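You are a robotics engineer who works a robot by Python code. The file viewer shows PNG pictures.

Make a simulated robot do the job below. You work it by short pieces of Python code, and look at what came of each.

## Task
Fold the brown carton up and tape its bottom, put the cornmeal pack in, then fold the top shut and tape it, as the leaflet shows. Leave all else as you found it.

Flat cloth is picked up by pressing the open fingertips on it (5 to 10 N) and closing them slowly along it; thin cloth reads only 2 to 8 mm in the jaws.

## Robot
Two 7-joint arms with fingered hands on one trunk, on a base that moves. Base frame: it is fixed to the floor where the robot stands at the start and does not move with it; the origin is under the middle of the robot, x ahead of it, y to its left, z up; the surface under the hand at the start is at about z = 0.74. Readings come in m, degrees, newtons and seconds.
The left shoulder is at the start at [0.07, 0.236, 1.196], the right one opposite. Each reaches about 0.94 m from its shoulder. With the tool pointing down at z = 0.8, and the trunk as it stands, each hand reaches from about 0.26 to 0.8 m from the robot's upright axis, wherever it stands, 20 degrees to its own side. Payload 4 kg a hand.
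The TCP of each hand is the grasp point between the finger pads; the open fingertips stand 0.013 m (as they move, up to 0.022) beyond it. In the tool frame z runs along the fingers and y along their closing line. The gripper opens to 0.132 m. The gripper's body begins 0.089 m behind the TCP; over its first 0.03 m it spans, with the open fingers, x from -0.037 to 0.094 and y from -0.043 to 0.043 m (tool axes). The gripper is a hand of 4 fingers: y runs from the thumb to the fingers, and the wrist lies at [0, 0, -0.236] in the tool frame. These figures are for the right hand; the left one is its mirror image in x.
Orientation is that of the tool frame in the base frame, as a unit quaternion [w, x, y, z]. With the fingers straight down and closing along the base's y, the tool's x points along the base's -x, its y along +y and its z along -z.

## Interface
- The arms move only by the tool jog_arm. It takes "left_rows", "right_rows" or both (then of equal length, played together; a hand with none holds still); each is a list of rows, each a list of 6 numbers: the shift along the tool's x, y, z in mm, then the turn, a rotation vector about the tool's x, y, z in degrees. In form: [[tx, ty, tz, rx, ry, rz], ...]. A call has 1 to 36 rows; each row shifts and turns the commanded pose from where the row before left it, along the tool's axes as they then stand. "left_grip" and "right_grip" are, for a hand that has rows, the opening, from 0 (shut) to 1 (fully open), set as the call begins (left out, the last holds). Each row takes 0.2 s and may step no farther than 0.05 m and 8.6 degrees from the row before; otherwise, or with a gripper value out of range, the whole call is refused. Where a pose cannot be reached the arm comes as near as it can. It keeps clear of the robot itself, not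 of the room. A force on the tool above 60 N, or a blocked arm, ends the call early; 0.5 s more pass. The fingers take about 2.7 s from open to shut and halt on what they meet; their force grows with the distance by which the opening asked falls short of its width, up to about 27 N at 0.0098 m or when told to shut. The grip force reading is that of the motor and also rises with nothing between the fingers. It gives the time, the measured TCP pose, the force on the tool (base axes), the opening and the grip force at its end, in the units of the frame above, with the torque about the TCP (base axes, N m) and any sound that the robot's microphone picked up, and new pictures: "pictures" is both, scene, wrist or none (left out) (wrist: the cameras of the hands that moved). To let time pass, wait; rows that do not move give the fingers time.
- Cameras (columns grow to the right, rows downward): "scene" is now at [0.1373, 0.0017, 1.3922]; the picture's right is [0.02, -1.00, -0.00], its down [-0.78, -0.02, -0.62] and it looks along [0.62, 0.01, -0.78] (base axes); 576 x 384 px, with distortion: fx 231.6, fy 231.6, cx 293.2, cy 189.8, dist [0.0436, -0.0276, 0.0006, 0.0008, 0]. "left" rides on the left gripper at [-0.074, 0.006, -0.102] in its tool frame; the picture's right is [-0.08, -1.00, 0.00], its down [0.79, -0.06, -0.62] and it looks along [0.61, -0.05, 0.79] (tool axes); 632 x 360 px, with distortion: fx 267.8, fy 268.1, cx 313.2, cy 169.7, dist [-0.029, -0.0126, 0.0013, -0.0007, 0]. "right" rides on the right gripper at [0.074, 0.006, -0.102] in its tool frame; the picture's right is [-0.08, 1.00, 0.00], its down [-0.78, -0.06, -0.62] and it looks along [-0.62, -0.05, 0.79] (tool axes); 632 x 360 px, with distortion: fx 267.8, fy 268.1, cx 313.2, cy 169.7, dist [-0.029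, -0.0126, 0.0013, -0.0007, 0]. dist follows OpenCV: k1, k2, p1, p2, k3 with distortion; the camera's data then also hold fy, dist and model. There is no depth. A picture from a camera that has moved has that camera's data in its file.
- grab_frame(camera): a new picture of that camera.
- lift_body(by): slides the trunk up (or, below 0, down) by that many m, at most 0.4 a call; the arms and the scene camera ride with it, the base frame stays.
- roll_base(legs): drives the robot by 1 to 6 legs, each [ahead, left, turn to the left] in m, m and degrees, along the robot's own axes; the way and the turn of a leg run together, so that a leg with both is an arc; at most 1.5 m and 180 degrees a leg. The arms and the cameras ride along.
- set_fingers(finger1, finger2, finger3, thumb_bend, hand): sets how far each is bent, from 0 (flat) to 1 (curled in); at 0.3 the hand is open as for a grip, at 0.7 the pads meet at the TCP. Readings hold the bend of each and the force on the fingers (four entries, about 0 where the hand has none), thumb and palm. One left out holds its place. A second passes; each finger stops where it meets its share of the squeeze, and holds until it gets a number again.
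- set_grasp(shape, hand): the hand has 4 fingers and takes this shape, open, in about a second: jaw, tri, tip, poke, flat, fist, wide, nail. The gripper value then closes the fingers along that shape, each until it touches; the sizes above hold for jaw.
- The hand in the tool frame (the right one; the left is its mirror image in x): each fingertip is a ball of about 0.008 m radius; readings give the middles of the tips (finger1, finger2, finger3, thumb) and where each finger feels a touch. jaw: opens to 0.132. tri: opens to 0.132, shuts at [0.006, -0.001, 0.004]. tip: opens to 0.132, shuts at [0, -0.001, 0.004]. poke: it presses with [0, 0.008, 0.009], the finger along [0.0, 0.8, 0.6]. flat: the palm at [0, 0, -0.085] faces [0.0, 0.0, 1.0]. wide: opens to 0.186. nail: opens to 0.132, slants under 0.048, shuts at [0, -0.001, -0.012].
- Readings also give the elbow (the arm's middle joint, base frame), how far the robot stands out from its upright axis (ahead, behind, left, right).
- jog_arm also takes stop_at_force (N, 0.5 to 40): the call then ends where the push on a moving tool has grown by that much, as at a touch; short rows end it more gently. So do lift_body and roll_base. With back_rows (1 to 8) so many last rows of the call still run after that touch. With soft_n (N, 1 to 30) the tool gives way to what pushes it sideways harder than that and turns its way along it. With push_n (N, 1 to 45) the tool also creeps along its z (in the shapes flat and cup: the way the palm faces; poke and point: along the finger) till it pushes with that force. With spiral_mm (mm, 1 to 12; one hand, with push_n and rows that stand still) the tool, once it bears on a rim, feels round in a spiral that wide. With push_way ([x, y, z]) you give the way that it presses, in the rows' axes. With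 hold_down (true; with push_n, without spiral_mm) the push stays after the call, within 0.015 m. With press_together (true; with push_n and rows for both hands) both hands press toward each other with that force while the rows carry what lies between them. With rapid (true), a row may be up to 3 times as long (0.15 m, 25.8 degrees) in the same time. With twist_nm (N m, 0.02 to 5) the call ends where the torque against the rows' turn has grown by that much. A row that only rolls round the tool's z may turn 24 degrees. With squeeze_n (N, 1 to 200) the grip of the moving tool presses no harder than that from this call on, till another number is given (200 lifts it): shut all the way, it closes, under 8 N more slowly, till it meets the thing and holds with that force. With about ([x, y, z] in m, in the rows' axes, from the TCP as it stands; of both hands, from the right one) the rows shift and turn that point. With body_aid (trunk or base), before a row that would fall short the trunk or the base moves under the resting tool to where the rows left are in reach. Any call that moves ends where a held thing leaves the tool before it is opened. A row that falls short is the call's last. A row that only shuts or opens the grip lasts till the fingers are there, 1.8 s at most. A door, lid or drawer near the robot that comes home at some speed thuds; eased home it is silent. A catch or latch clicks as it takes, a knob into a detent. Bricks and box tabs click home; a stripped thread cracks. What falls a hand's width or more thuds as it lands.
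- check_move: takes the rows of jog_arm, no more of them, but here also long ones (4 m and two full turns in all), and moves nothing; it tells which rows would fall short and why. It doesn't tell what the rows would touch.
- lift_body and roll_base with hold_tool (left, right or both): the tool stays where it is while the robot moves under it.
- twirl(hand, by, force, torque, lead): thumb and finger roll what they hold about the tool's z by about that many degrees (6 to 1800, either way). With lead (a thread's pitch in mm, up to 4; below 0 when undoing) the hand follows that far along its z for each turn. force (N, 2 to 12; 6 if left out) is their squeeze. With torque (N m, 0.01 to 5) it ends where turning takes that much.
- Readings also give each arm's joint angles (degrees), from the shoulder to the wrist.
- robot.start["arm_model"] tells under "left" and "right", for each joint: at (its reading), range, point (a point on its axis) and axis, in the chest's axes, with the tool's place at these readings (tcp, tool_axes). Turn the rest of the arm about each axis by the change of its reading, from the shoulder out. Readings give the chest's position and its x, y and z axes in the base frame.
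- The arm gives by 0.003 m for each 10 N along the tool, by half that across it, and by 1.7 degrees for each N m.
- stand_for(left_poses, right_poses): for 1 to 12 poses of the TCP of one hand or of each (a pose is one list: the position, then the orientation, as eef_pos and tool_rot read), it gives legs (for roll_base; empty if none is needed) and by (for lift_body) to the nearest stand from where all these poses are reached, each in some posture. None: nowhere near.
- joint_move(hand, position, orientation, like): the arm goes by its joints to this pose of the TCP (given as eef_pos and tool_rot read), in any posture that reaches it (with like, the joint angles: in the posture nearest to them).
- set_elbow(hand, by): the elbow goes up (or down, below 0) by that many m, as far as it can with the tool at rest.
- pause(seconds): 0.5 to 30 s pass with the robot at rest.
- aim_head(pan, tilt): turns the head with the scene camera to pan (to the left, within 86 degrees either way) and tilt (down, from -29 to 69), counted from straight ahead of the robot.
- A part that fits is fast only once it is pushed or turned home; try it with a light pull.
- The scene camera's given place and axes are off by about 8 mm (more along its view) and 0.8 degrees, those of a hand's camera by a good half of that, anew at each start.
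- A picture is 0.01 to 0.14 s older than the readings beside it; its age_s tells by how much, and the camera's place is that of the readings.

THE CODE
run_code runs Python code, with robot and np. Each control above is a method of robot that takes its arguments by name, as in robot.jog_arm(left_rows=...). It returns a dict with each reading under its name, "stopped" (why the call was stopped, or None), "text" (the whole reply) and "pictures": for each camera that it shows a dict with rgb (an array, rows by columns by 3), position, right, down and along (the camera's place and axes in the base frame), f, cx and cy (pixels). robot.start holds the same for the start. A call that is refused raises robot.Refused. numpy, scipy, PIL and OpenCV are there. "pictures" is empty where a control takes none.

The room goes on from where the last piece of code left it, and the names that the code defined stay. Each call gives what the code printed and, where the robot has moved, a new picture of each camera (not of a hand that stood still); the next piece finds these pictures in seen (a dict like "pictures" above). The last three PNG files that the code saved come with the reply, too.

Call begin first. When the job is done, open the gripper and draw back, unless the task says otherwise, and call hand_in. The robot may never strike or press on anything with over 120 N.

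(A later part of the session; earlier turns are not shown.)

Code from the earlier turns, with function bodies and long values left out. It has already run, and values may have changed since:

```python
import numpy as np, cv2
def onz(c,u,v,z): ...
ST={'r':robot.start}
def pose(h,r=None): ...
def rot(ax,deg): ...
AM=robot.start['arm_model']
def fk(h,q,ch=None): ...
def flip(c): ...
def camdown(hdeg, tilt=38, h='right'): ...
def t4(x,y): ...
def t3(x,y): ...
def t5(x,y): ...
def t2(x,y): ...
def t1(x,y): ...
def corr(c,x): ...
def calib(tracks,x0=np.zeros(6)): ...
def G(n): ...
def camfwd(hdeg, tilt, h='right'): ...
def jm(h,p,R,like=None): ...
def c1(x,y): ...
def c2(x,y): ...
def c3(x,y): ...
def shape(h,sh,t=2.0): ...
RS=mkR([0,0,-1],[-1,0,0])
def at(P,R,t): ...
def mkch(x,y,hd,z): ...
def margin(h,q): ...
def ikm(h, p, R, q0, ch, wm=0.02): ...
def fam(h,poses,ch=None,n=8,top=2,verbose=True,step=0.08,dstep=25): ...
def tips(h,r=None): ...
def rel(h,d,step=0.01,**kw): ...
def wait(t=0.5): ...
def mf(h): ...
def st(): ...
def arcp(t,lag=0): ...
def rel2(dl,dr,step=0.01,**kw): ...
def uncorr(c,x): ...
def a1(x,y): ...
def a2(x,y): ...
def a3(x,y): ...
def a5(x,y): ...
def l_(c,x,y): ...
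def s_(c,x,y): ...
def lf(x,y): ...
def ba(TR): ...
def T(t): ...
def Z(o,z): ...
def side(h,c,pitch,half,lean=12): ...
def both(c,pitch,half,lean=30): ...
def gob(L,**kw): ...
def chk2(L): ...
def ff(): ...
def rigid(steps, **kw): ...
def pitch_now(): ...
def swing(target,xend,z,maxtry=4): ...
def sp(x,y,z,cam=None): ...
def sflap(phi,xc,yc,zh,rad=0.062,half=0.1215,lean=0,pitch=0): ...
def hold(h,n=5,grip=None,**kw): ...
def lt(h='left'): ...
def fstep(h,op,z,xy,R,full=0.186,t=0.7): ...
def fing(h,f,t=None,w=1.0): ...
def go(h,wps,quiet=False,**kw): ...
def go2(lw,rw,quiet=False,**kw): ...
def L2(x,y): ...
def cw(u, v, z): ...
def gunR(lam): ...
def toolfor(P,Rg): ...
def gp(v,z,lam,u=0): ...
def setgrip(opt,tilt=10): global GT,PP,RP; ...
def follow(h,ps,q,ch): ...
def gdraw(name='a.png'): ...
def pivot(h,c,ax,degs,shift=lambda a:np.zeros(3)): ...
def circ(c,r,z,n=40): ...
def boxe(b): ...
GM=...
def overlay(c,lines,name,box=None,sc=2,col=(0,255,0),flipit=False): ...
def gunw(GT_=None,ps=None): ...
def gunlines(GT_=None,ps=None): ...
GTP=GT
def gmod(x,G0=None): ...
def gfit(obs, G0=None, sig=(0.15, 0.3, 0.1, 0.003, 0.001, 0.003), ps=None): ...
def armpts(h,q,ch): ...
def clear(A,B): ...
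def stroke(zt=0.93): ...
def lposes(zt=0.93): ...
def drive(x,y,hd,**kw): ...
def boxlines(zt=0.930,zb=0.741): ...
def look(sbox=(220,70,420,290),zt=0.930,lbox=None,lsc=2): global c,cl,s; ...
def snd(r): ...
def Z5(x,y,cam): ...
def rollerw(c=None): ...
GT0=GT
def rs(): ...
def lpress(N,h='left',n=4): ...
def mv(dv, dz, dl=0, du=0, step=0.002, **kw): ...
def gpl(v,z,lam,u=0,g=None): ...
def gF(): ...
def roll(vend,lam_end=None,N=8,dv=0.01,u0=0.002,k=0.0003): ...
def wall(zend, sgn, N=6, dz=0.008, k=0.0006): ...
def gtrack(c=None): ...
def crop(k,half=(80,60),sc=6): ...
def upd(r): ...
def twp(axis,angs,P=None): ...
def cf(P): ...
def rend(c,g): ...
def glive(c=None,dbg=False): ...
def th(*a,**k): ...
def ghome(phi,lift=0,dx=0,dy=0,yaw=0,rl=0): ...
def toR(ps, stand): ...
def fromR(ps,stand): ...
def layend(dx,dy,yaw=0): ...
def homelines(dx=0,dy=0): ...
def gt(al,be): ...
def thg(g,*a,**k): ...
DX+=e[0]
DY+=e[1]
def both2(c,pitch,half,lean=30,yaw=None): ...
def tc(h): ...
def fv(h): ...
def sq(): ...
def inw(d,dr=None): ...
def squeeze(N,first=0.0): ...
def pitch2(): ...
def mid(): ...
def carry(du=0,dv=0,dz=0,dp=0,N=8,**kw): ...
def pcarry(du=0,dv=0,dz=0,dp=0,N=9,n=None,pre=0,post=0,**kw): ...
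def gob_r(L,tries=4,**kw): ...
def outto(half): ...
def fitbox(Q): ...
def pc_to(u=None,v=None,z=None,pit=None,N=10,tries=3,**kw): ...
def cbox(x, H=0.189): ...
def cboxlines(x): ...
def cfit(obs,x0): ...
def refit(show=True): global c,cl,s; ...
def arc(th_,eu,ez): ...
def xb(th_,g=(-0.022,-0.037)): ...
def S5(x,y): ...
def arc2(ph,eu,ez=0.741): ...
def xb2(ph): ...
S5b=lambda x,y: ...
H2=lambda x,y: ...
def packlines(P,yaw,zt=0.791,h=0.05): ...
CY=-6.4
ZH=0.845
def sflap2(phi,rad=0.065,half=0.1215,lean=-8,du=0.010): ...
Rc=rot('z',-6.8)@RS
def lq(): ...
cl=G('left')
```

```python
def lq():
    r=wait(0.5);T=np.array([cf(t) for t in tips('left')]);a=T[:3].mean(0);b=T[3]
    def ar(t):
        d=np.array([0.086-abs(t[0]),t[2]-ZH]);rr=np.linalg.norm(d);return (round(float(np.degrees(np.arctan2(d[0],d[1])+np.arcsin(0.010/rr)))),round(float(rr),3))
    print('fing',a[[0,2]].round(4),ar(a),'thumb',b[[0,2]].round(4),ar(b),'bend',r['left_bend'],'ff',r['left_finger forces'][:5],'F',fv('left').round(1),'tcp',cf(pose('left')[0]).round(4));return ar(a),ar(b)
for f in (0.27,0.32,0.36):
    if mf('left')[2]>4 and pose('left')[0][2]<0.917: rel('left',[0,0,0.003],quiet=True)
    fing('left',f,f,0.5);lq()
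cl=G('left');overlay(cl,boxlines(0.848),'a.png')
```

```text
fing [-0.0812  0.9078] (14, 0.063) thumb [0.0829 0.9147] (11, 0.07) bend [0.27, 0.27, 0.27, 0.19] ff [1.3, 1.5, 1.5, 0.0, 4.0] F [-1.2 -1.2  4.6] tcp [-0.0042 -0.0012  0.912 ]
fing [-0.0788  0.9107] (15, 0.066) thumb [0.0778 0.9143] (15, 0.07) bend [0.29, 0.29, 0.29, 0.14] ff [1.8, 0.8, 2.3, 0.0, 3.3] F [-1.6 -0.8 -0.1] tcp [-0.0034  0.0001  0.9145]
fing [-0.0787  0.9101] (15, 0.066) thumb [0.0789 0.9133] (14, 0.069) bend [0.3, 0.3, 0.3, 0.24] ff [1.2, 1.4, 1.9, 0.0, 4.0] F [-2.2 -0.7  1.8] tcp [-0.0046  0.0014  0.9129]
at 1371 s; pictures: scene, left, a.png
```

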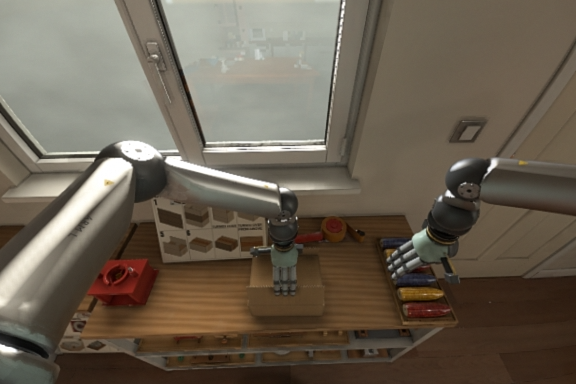

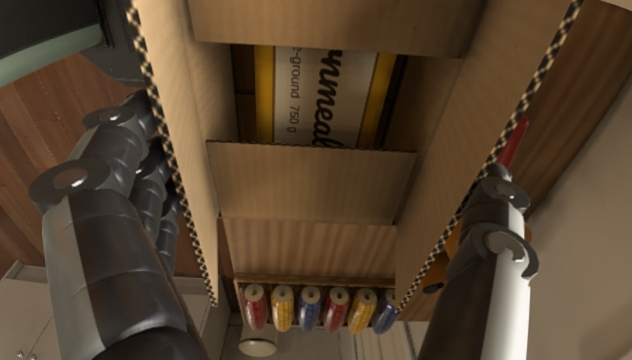

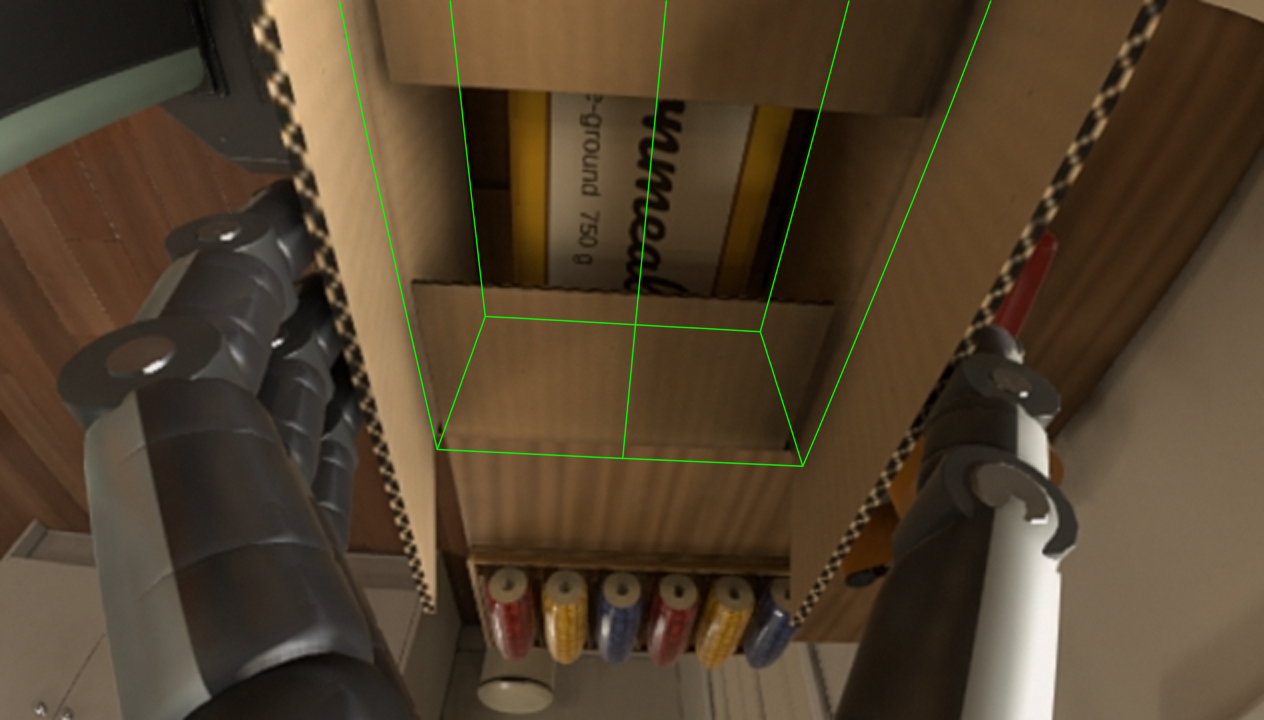

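```python
for f in (0.42,0.44):
    fing('left',f,f,1.0);lq()
cl=G('left');overlay(cl,boxlines(0.848),'a.png')
```

```text
fing [-0.0713  0.9086] (22, 0.065) thumb [0.0793 0.9129] (14, 0.068) bend [0.35, 0.34, 0.34, 0.31] ff [1.7, 0.9, 2.4, 0.0, 3.7] F [-1.7 -0.7 -0.8] tcp [-0.0037 -0.0001  0.9132]
fing [-0.0647  0.9076] (28, 0.066) thumb [0.0742 0.9131] (18, 0.069) bend [0.38, 0.37, 0.38, 0.33] ff [1.9, 0.8, 1.9, 0.0, 4.5] F [-0.8 -0.6  0.9] tcp [-0.0035 -0.      0.9135]
at 1376 s; pictures: scene, left, a.png
```

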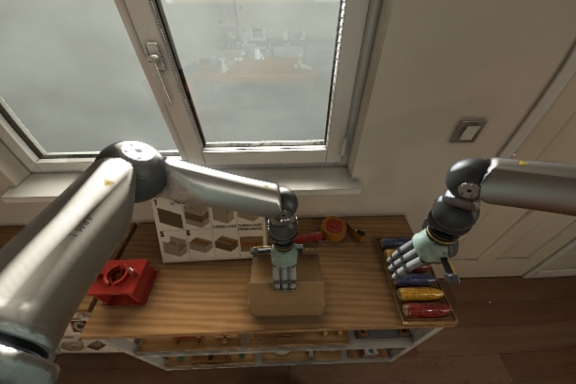

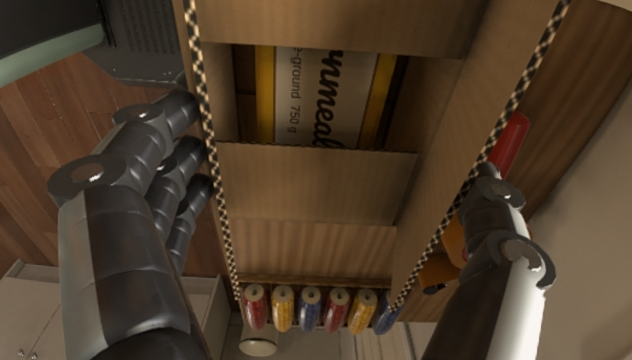

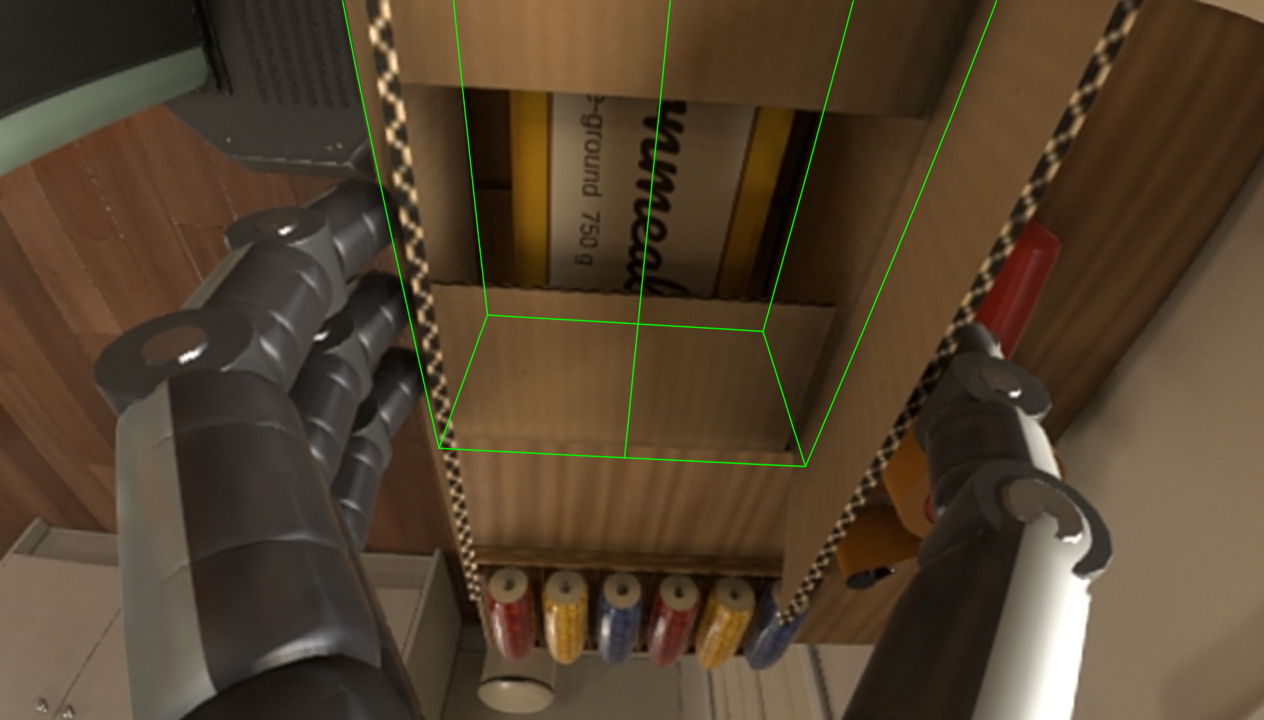

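```python
def setz(z,u=-0.003,**kw):
    return go('left',[(cw(u,0,z),Rc)],step=0.003,quiet=True,**kw)
fing('left',0.40,0.46,1.0);lq()
setz(0.909);fing('left',0.44,0.48,1.0);lq()
setz(0.904);fing('left',0.47,0.49,1.0);lq()
cl=G('left');overlay(cl,boxlines(0.848),'a.png')
```

```text
fing [-0.0549  0.908 ] (34, 0.07) thumb [0.0703 0.9114] (22, 0.068) bend [0.43, 0.44, 0.44, 0.36] ff [1.7, 0.5, 2.1, 0.1, 4.5] F [-0.4 -0.2  1.2] tcp [-0.0034  0.0001  0.9136]
fing [-0.0535  0.9047] (37, 0.068) thumb [0.0614 0.9065] (30, 0.066) bend [0.45, 0.44, 0.44, 0.39] ff [1.0, 1.1, 1.9, 0.0, 4.9] F [ 1.9 -0.1  2.9] tcp [-0.0026  0.0009  0.9099]
fing [-0.0532  0.9011] (39, 0.065) thumb [0.05   0.9022] (41, 0.068) bend [0.44, 0.44, 0.44, 0.46] ff [1.0, 0.7, 0.7, 0.0, 4.5] F [2.7 1.1 3.6] tcp [-0.0021 -0.0018  0.9062]
at 1386 s; pictures: scene, left, a.png
```

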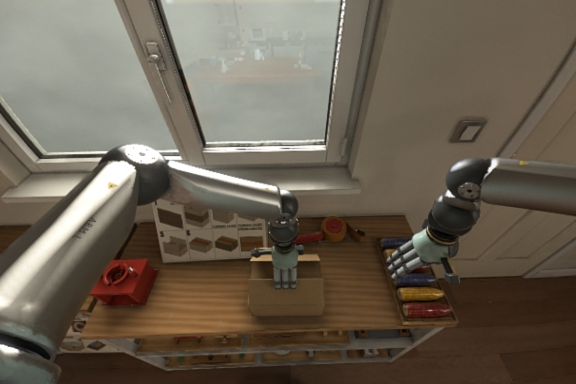

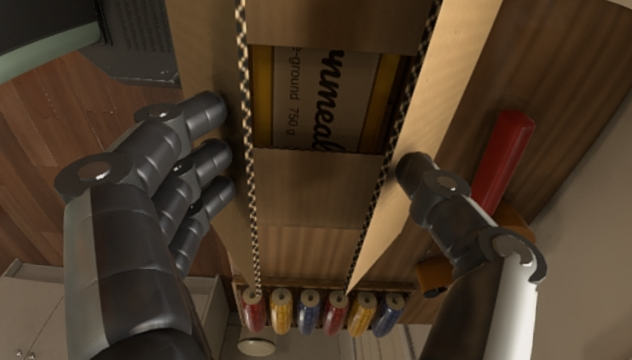

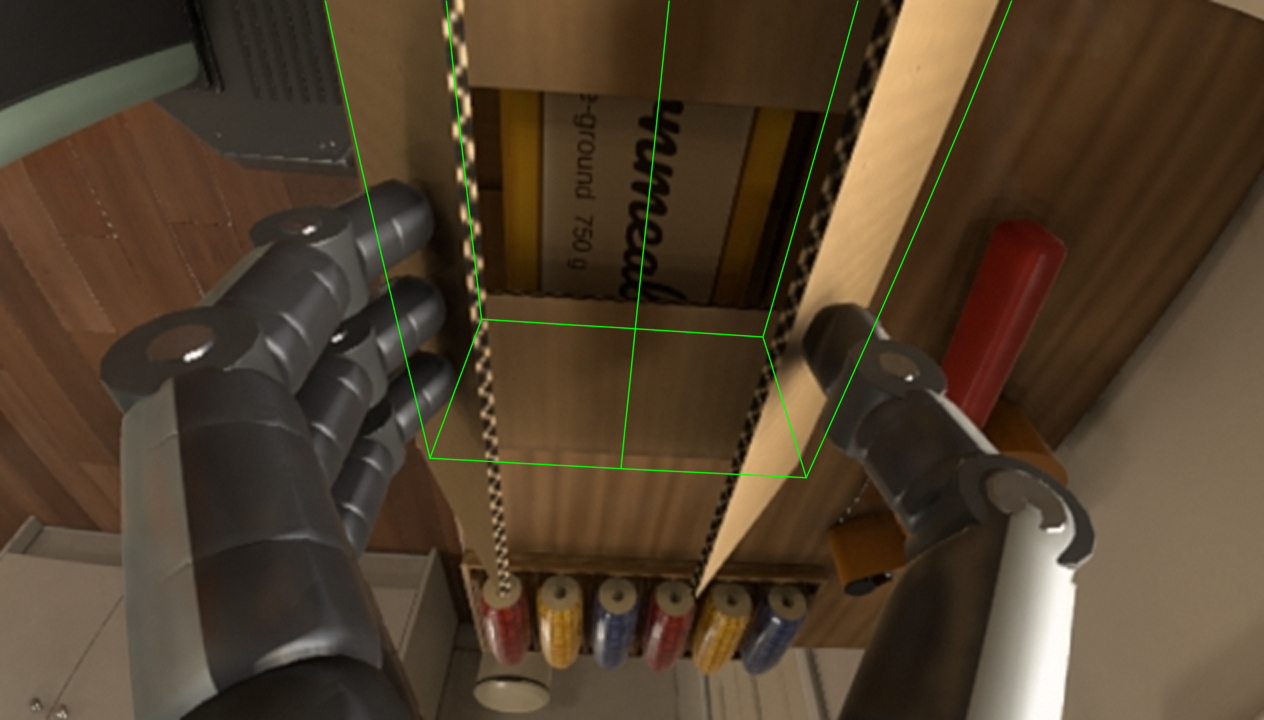

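```python
fing('left',0.50,0.49,1.0);lq()
for z,f in [(0.897,0.52),(0.889,0.55),(0.880,0.57),(0.871,0.58)]:
    setz(z);fing('left',f,f,0.5);a,b=lq()
    if max(a[1],b[1])>0.077 or mf('left')[2]>14: break
cl=G('left');overlay(cl,boxlines(0.848),'a.png')
```

```text
fing [-0.0442  0.9006] (45, 0.07) thumb [0.0308 0.9035] (50, 0.08) bend [0.5, 0.5, 0.5, 0.54] ff [1.1, 1.4, 0.9, 0.1, 3.8] F [0.2 0.1 3. ] tcp [-0.0036 -0.0014  0.9062]
fing [-0.0368  0.8922] (55, 0.068) thumb [0.0156 0.8986] (59, 0.088) bend [0.54, 0.54, 0.54, 0.61] ff [0.9, 0.8, 2.2, 0.0, 3.6] F [-0.7 -0.2  4.8] tcp [-0.002  -0.0006  0.8976]
at 1392 s; pictures: scene, left, a.png
```

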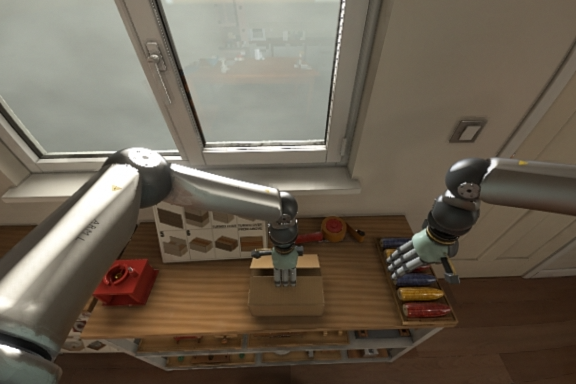

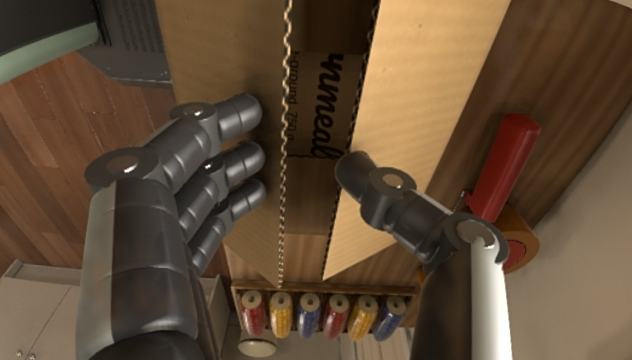

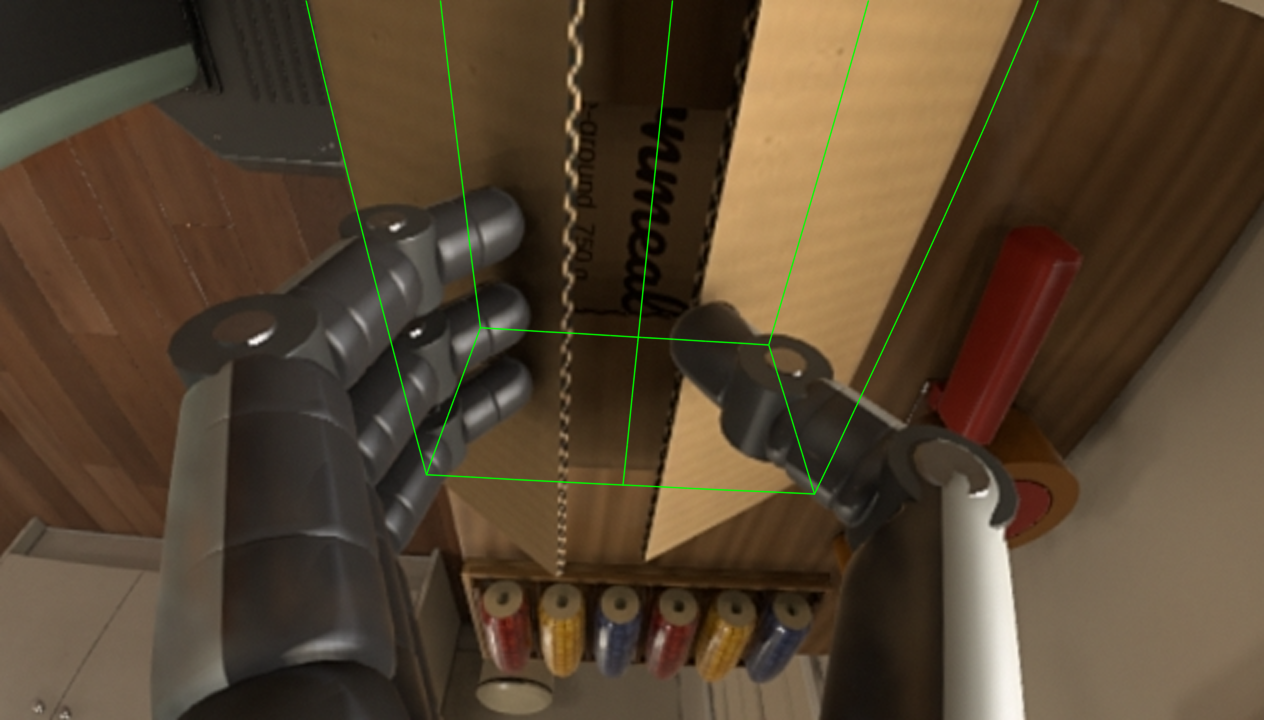

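```python
for z,u in [(0.888,0.002),(0.879,0.005),(0.871,0.007),(0.865,0.008)]:
    setz(z,u);a,b=lq()
    if mf('left')[2]>14: break
cl=G('left');overlay(cl,boxlines(0.848),'a.png')
```

```text
fing [-0.0385  0.8821] (62, 0.06) thumb [0.0629 0.885 ] (42, 0.046) bend [0.52, 0.52, 0.51, 0.43] ff [2.1, 2.3, 0.3, 0.0, 1.6] F [-2.4  0.6  4.2] tcp [-0.0001  0.0014  0.8872]
fing [-0.0312  0.8738] (72, 0.062) thumb [0.0674 0.8775] (45, 0.037) bend [0.5, 0.51, 0.51, 0.44] ff [0.7, 0.0, 3.7, 0.1, 2.1] F [0.8 1.9 6.4] tcp [0.0087 0.0001 0.8792]
fing [-0.029   0.8674] (78, 0.061) thumb [0.0656 0.8718] (55, 0.034) bend [0.53, 0.52, 0.53, 0.44] ff [0.0, 0.1, 4.5, 0.0, 4.6] F [ 1.7  0.8 10.1] tcp [ 0.0069 -0.0008  0.8732]
fing [-0.0294  0.8606] (84, 0.059) thumb [0.0685 0.865 ] (63, 0.027) bend [0.51, 0.52, 0.51, 0.44] ff [0.8, 2.9, 0.1, 0.0, 8.5] F [ 1.2 -1.  12.7] tcp [ 0.0088 -0.0001  0.8658]
at 1399 s; pictures: scene, left, a.png
```

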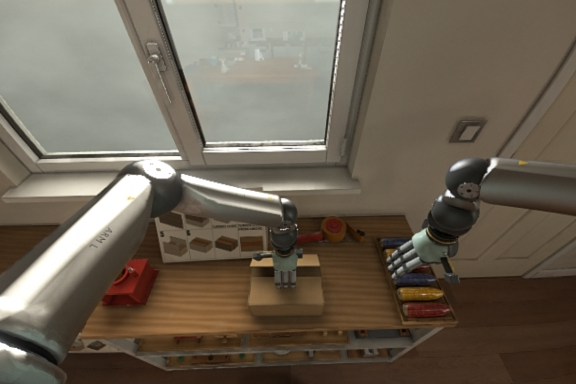

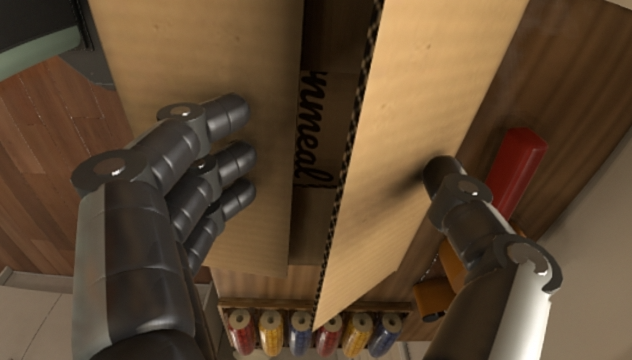

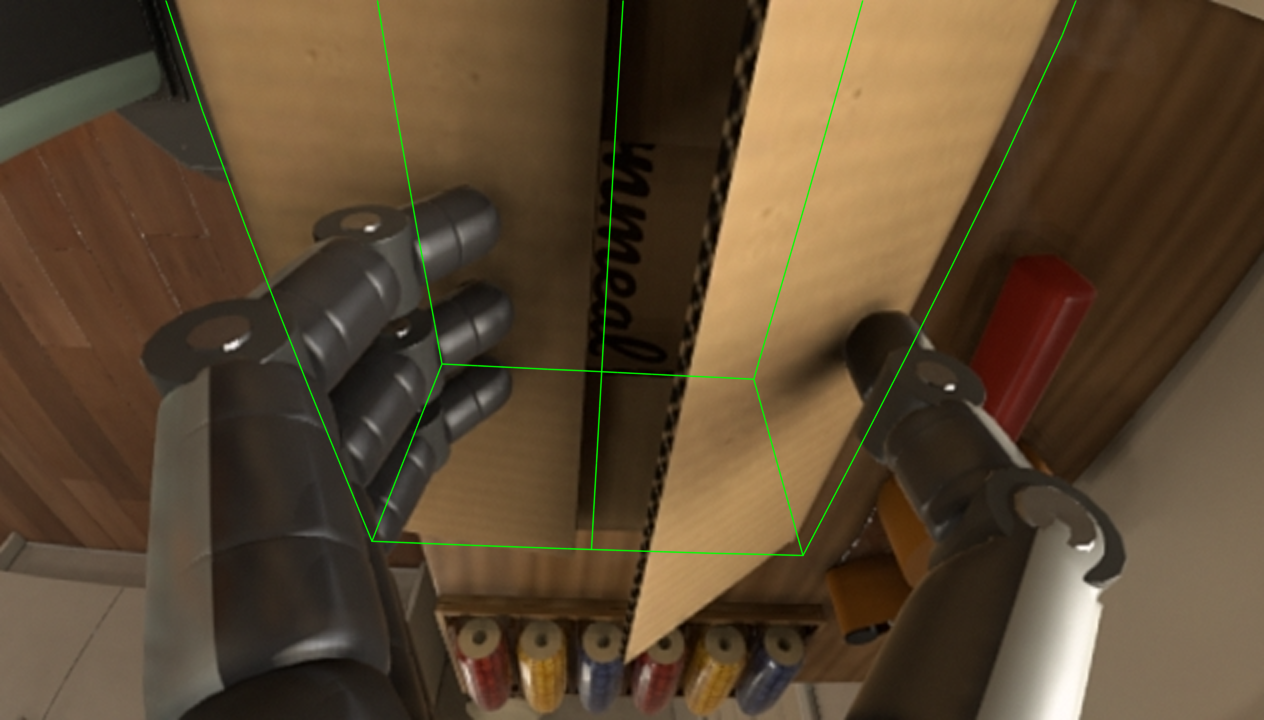

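```python
setz(0.880,0.002);lq()
fing('left',0.52,0.54,1.0);lq()
cl=G('left');overlay(cl,boxlines(0.848),'a.png')
```

```text
fing [-0.0348  0.8714] (73, 0.058) thumb [0.0648 0.8728] (54, 0.035) bend [0.52, 0.52, 0.52, 0.44] ff [1.4, 0.3, 0.0, 0.0, 3.2] F [3.  0.6 3.1] tcp [0.0028 0.0012 0.8758]
fing [-0.0354  0.871 ] (73, 0.057) thumb [0.0424 0.8719] (70, 0.051) bend [0.52, 0.52, 0.51, 0.52] ff [0.0, 0.9, 0.7, 0.0, 4.8] F [4.3 0.4 6. ] tcp [ 0.003  -0.0005  0.8762]
at 1404 s; pictures: scene, left, a.png
```

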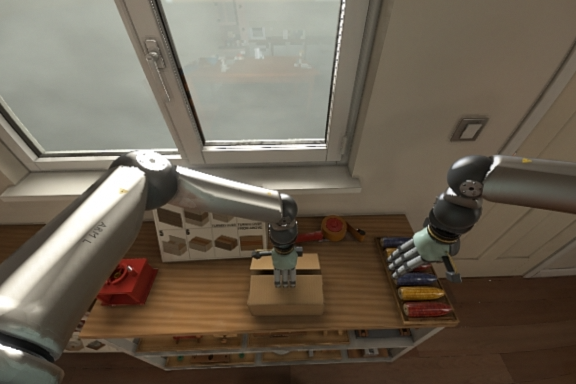

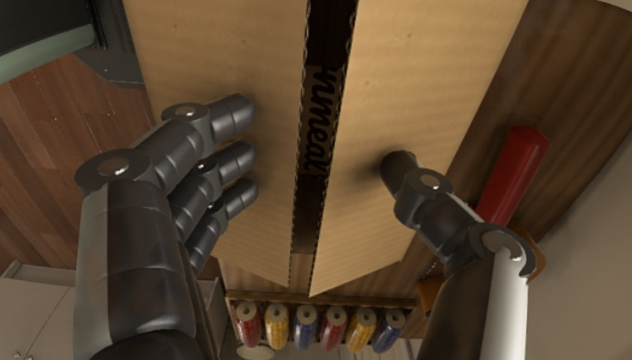

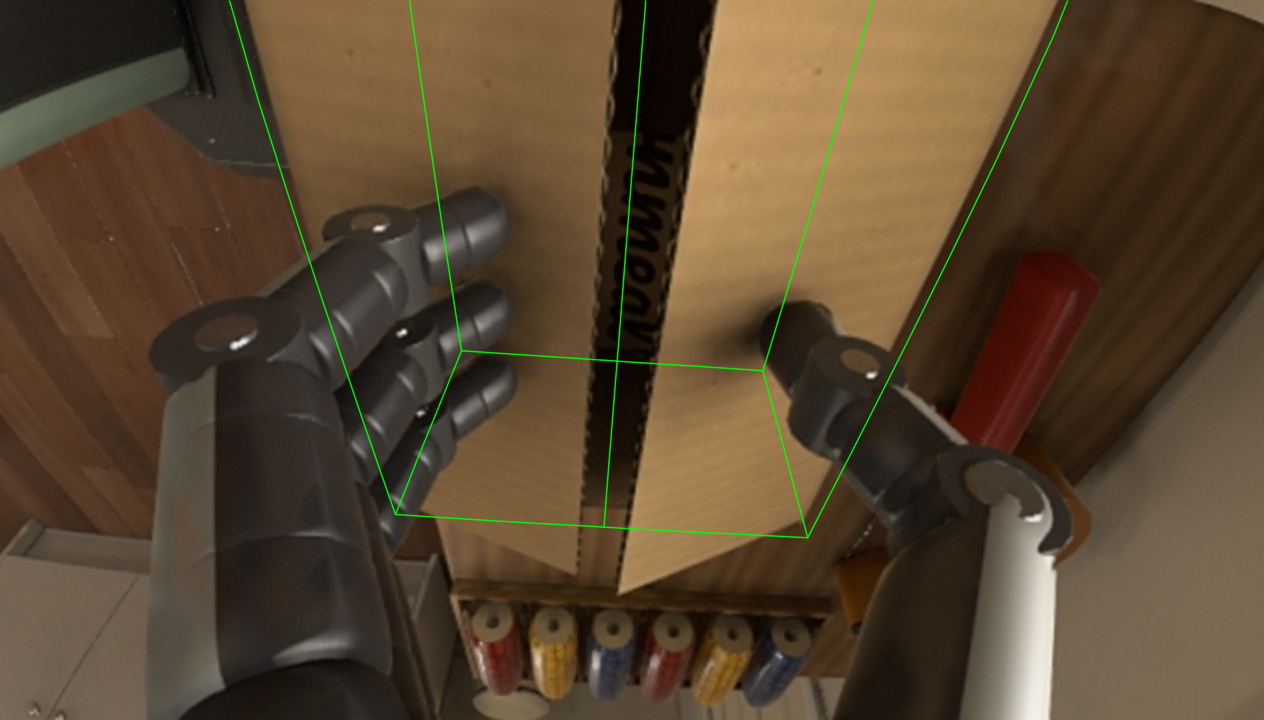

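```python
Rc0=Rc.copy();Rc=rot(rot('z',CY)@np.array([0,1.,0]),1.2)@Rc0
for z in (0.869,0.863,0.859,0.856,0.853,0.851):
    setz(z,0.0);a,b=lq()
    if mf('left')[2]>15: break
cl=G('left');overlay(cl,boxlines(0.848),'a.png');c=G('right');overlay(c,boxlines(0.848),'b.png')
```

```text
fing [-0.0375  0.8665] (77, 0.053) thumb [0.0402 0.8663] (77, 0.05) bend [0.52, 0.51, 0.52, 0.52] ff [0.0, 0.0, 2.6, 0.0, 6.1] F [ 4.1 -0.2  7.8] tcp [0.0009 0.0005 0.8707]
fing [-0.0387  0.8605] (83, 0.05) thumb [0.0359 0.8601] (84, 0.052) bend [0.52, 0.5, 0.54, 0.52] ff [0.0, 0.0, 4.2, 0.0, 6.0] F [ 4.8  0.3 10.2] tcp [-0.0015  0.0012  0.8641]
fing [-0.0399  0.8546] (90, 0.047) thumb [0.0336 0.8545] (91, 0.053) bend [0.52, 0.53, 0.51, 0.53] ff [3.4, 0.1, 0.0, 0.1, 7.8] F [ 2.5  1.1 11.6] tcp [-0.0022 -0.0013  0.8586]
fing [-0.0366  0.854 ] (91, 0.05) thumb [0.0357 0.8546] (90, 0.051) bend [0.51, 0.52, 0.53, 0.54] ff [4.0, 0.0, 0.3, 0.0, 9.7] F [ 0.5 -1.3 14.5] tcp [ 0.0016 -0.0007  0.8584]
fing [-0.0345  0.8533] (92, 0.052) thumb [0.0356 0.8555] (89, 0.051) bend [0.56, 0.52, 0.52, 0.54] ff [2.1, 6.0, 2.7, 0.0, 13.5] F [ 0.9 -0.7 24. ] tcp [ 0.0019 -0.0005  0.8583]
at 1411 s; pictures: scene, left, a.png, b.png
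```

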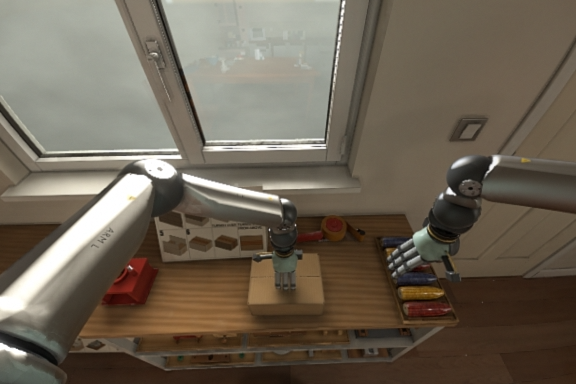

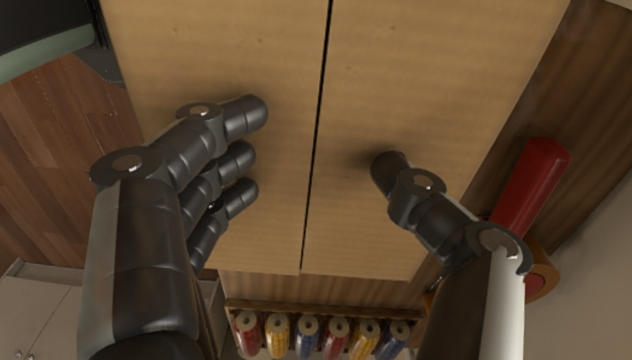

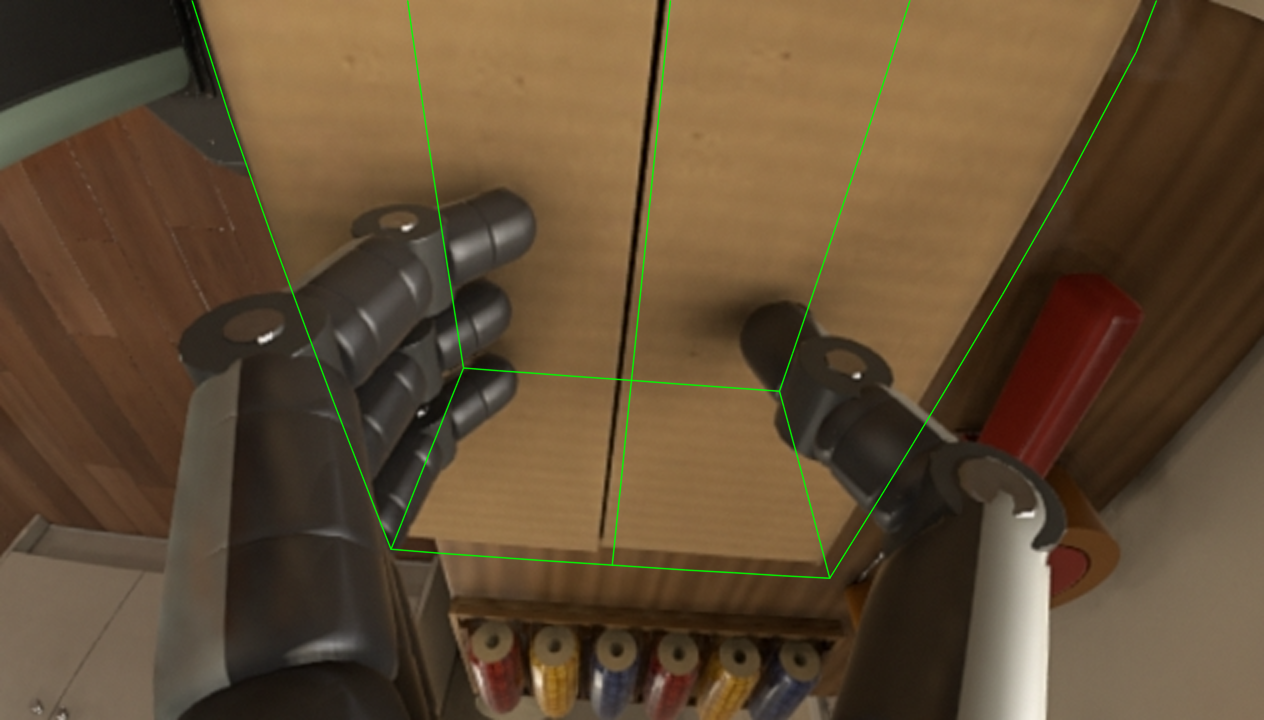

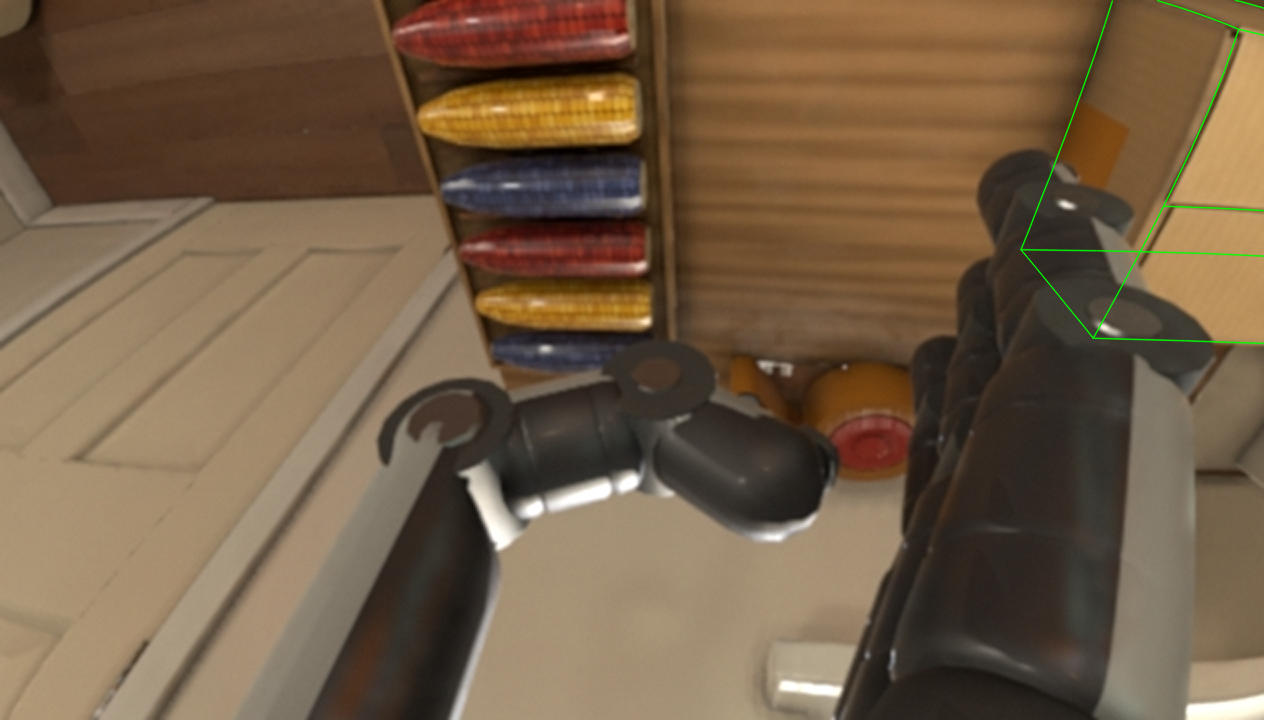

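```python
lpress(18);wait(30)
print([cf(onz(cl,*H2(*p),0.847))[:2].round(4).tolist() for p in [(662,2),(632,280),(603,538),(430,538),(826,561),(196,2),(1142,2),(940,372)]])
for L in GM:
    L=np.array(L);print(len(L),L.min(0).round(3),L.max(0).round(3))
```

```text
press [1.4, -1.56, 18.23]
[[-0.0013, 0.0663], [-0.0022, 0.0084], [-0.0043, -0.1054], [-0.0703, -0.114], [0.0826, -0.1118], [-0.0868, 0.0619], [0.0844, 0.0761], [0.0836, -0.013]]
40 [ 0.049  0.005 -0.026] [ 0.159  0.115 -0.026]
40 [ 0.066  0.022 -0.026] [ 0.142  0.098 -0.026]
40 [ 0.091  0.047 -0.03 ] [ 0.118  0.074 -0.03 ]
40 [0.049 0.005 0.024] [0.159 0.115 0.024]
40 [-0.012 -0.012 -0.026] [ 0.012  0.012 -0.026]
40 [-0.012 -0.012  0.024] [0.012 0.012 0.024]
2 [ 0.012  0.026 -0.026] [0.012 0.026 0.025]
12 [ 0.163  0.024 -0.014] [0.163 0.024 0.014]
12 [ 0.163  0.024 -0.014] [ 0.163  0.045 -0.014]
12 [ 0.163  0.024 -0.014] [ 0.292  0.024 -0.014]
12 [0.163 0.024 0.014] [0.163 0.045 0.014]
12 [0.163 0.024 0.014] [0.292 0.024 0.014]
12 [ 0.163  0.045 -0.014] [0.163 0.045 0.014]
12 [ 0.163  0.045 -0.014] [ 0.292  0.045 -0.014]
12 [0.163 0.045 0.014] [0.292 0.045 0.014]
12 [ 0.292  0.024 -0.014] [0.292 0.024 0.014]
12 [ 0.292  0.024 -0.014] [ 0.292  0.045 -0.014]
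12 [0.292 0.024 0.014] [0.292 0.045 0.014]
12 [ 0.292  0.045 -0.014] [0.292 0.045 0.014]
at 1443 s; pictures: scene, left
```

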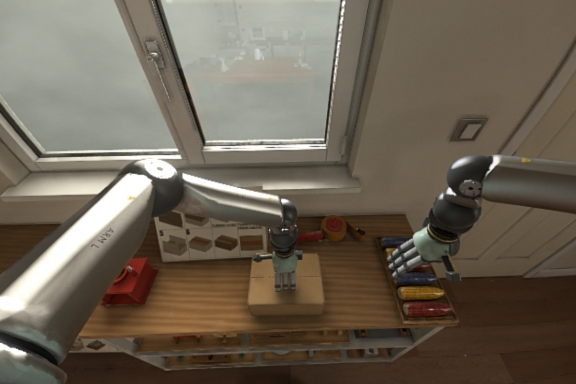

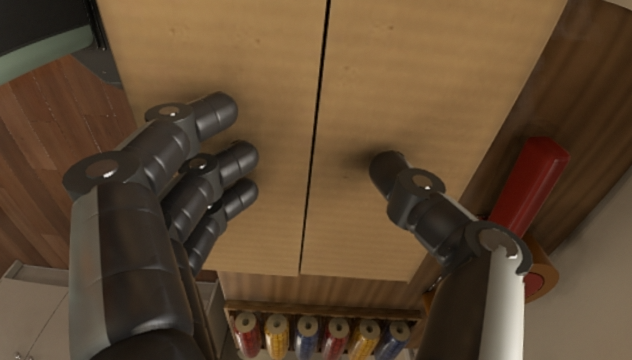

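```python
wait(25)
for k in range(4):
    r=go('left',[(cw(0,0,0.93),Rc)],step=0.008,quiet=True)
    if not r['stopped']: break
go('left',[(cw(-0.02,0.12,0.99),Rc0)],quiet=True);shape('left','jaw',1.0)
CC=cw(-0.0025,0,0)[:2];CY=-7.3;nrm=rot('z',CY)@np.array([0,1.,0]);ZT=0.847
cl=G('left');s=G('scene');Ls=boxlines(0.845)
overlay(s,Ls+homelines(DX,DY),'c.png',(190,180,400,340),5);overlay(cl,Ls+homelines(DX,DY),'b.png')
```

```text
STOPPED: stopped in row 6 (left hand): the held thing left the tool; the commanded pose is now the measured one
at 1474 s; pictures: scene, left, c.png, b.png
```

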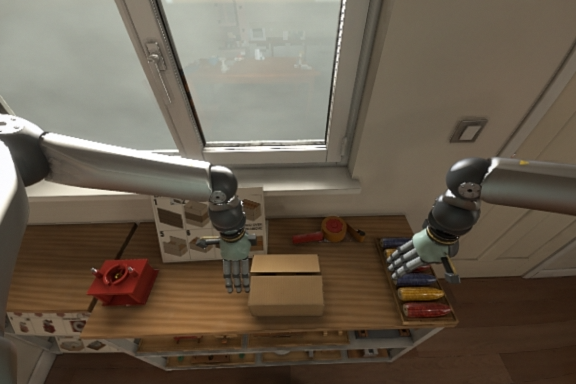

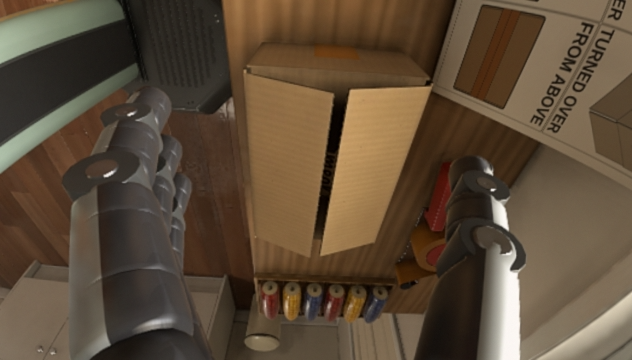

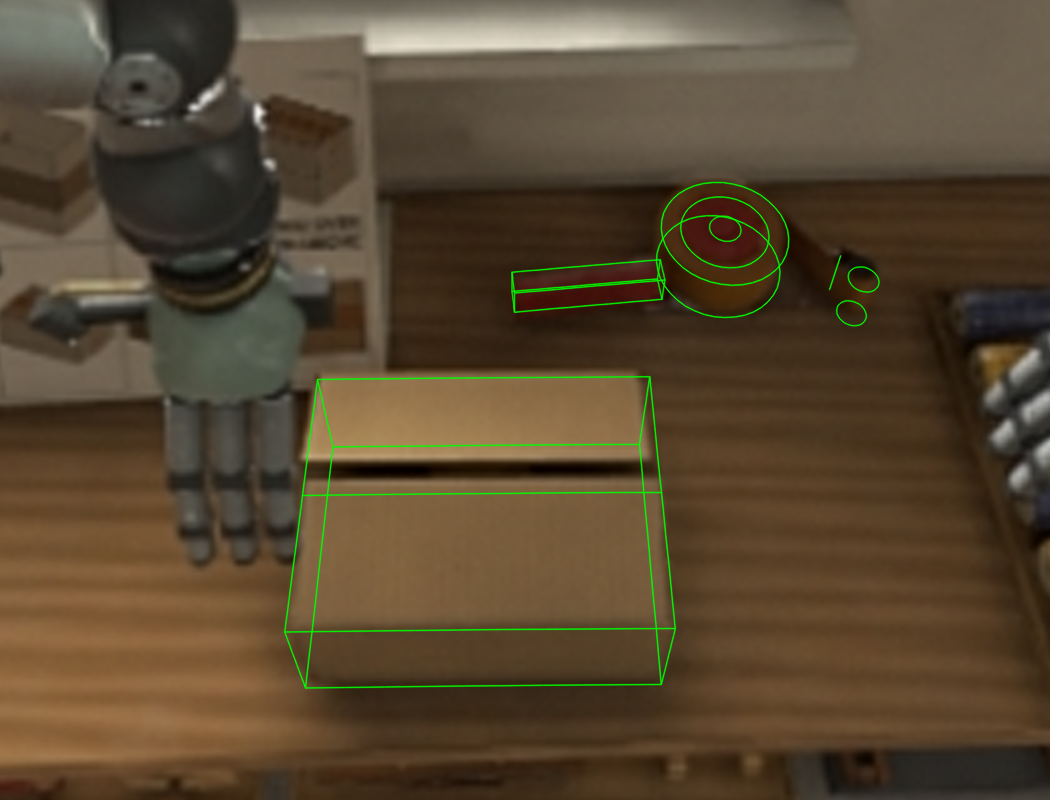

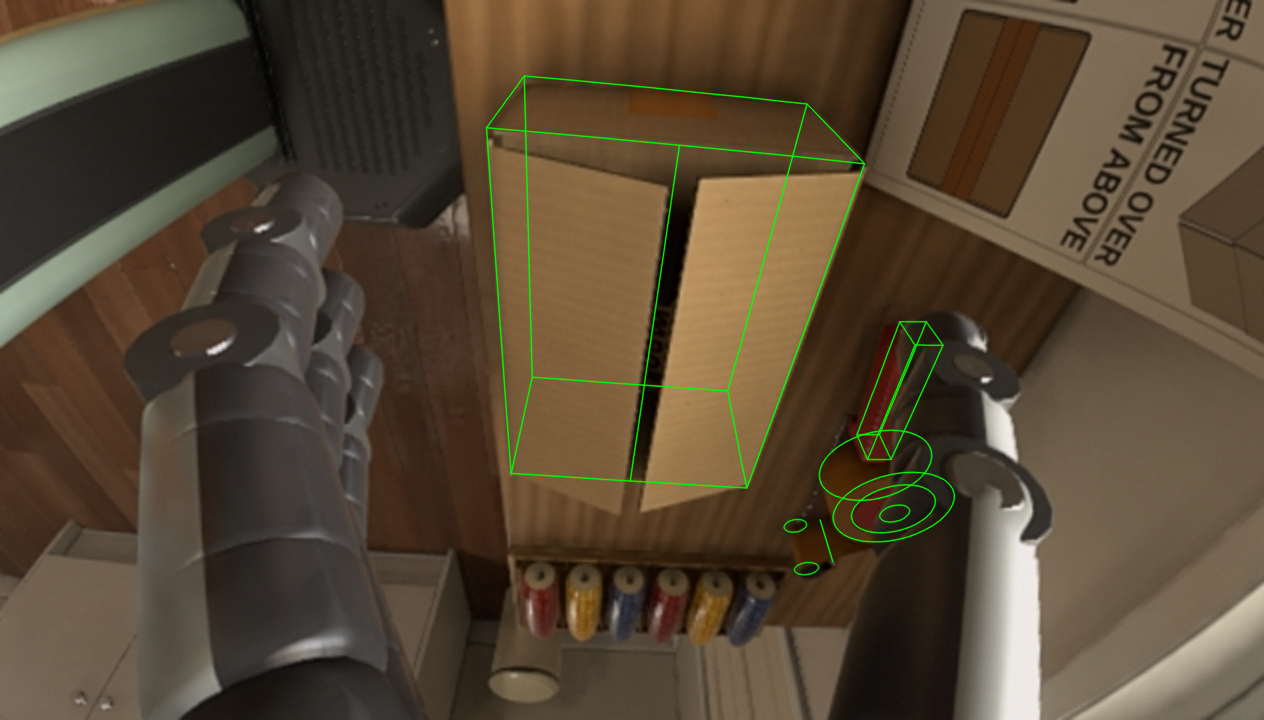

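```python
print(np.array(AM['left']['range']).T,np.array(AM['right']['range']).T)
def pickseq(dx,dy,g=GTP):
    p0,R0=thg(g,0,0,dx,dy)
    S=[(p0+[-0.03,0,0.16],R0),(p0+[-0.012,0,0.08],R0),(p0,R0)]
    S+=[thg(g,ph,0,dx,dy,0,rl) for ph,rl in[(10,-2),(20,-5),(30,-9),(42,-13)]]
    S+=[thg(GT0,57,0.03,dx,dy,0,-15),thg(GT0,62,0.12,dx-0.04,dy,-10,-12),thg(GT0,70,0.18,dx-0.1,dy+0.02,-25,-5),thg(GT0,85,0.20,dx-0.2,dy+0.02,-45,0)]
    return S
S=pickseq(DX,DY)
for p,R in S: print(p.round(3),'wrist',(p-0.236*R[:,2]).round(3))
for stand in [(0.144,-0.043,-4.4,1.22),(0.19,-0.06,-4.4,1.23),(0.19,-0.06,-4.4,1.30),(0.19,-0.0,-15,1.25),(0.2,0.08,-25,1.25)]:
    print(stand);o=fam('right',S,mkch(*stand),n=6)
print(ST['r']['right_joint angles'])
```

```text
[[ -66.  -23. -147.    2.  -84. -115. -172.]
 [ 170.  147.  147.  144.   84.  115.  172.]] [[ -66.  -23. -147.    2.  -84. -115. -172.]
 [ 170.  147.  147.  144.   84.  115.  172.]]
[ 0.826 -0.313  0.932] wrist [ 0.789 -0.314  1.165]
[ 0.844 -0.313  0.852] wrist [ 0.807 -0.314  1.085]
[ 0.856 -0.313  0.772] wrist [ 0.819 -0.314  1.005]
[ 0.854 -0.322  0.809] wrist [ 0.804 -0.362  1.036]
[ 0.851 -0.337  0.844] wrist [ 0.785 -0.414  1.057]
[ 0.846 -0.358  0.877] wrist [ 0.761 -0.468  1.068]
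[ 0.84  -0.391  0.909] wrist [ 0.736 -0.533  1.066]
[ 0.834 -0.437  0.97 ] wrist [ 0.726 -0.576  1.128]
[ 0.805 -0.458  1.066] wrist [ 0.681 -0.594  1.213]
[ 0.75  -0.471  1.132] wrist [ 0.605 -0.607  1.26 ]
[ 0.619 -0.52   1.156] wrist [ 0.425 -0.632  1.232]
(0.144, -0.043, -4.4, 1.22)
   m13 [ 106.   21. -123.   64.  -65.   20.  133.] [ 131.  112. -108.  116.  -48.   24.  159.] elb [ 0.51 -0.41  1.3 ] [ 0.1  -0.61  1.14]
(0.19, -0.06, -4.4, 1.23)
   m14 [ 109.   27. -122.   80.  -63.   14.  142.] [ 134.  121. -105.  123.  -55.   24.  158.] elb [ 0.54 -0.46  1.32] [ 0.11 -0.6   1.12]
(0.19, -0.06, -4.4, 1.3)
   m18 [  99.   27. -119.   77.  -61.    7.  139.] [ 116.  122. -109.  123.  -36.   25.  152.] elb [ 0.55 -0.46  1.34] [ 0.08 -0.6   1.22]
(0.19, -0.0, -15, 1.25)
   m12 [ 102.   14. -121.   63.  -63.   18.  129.] [102. 100. -98. 110. -27.  32. 160.] elb [ 0.51 -0.39  1.31] [ 0.08 -0.57  1.24]
(0.2, 0.08, -25, 1.25)
   none
[108.2, 59.5, -124.4, 119.4, -75.4, -5.6, 56.1]
at 1474 s; pictures: none, as the robot has not moved
```

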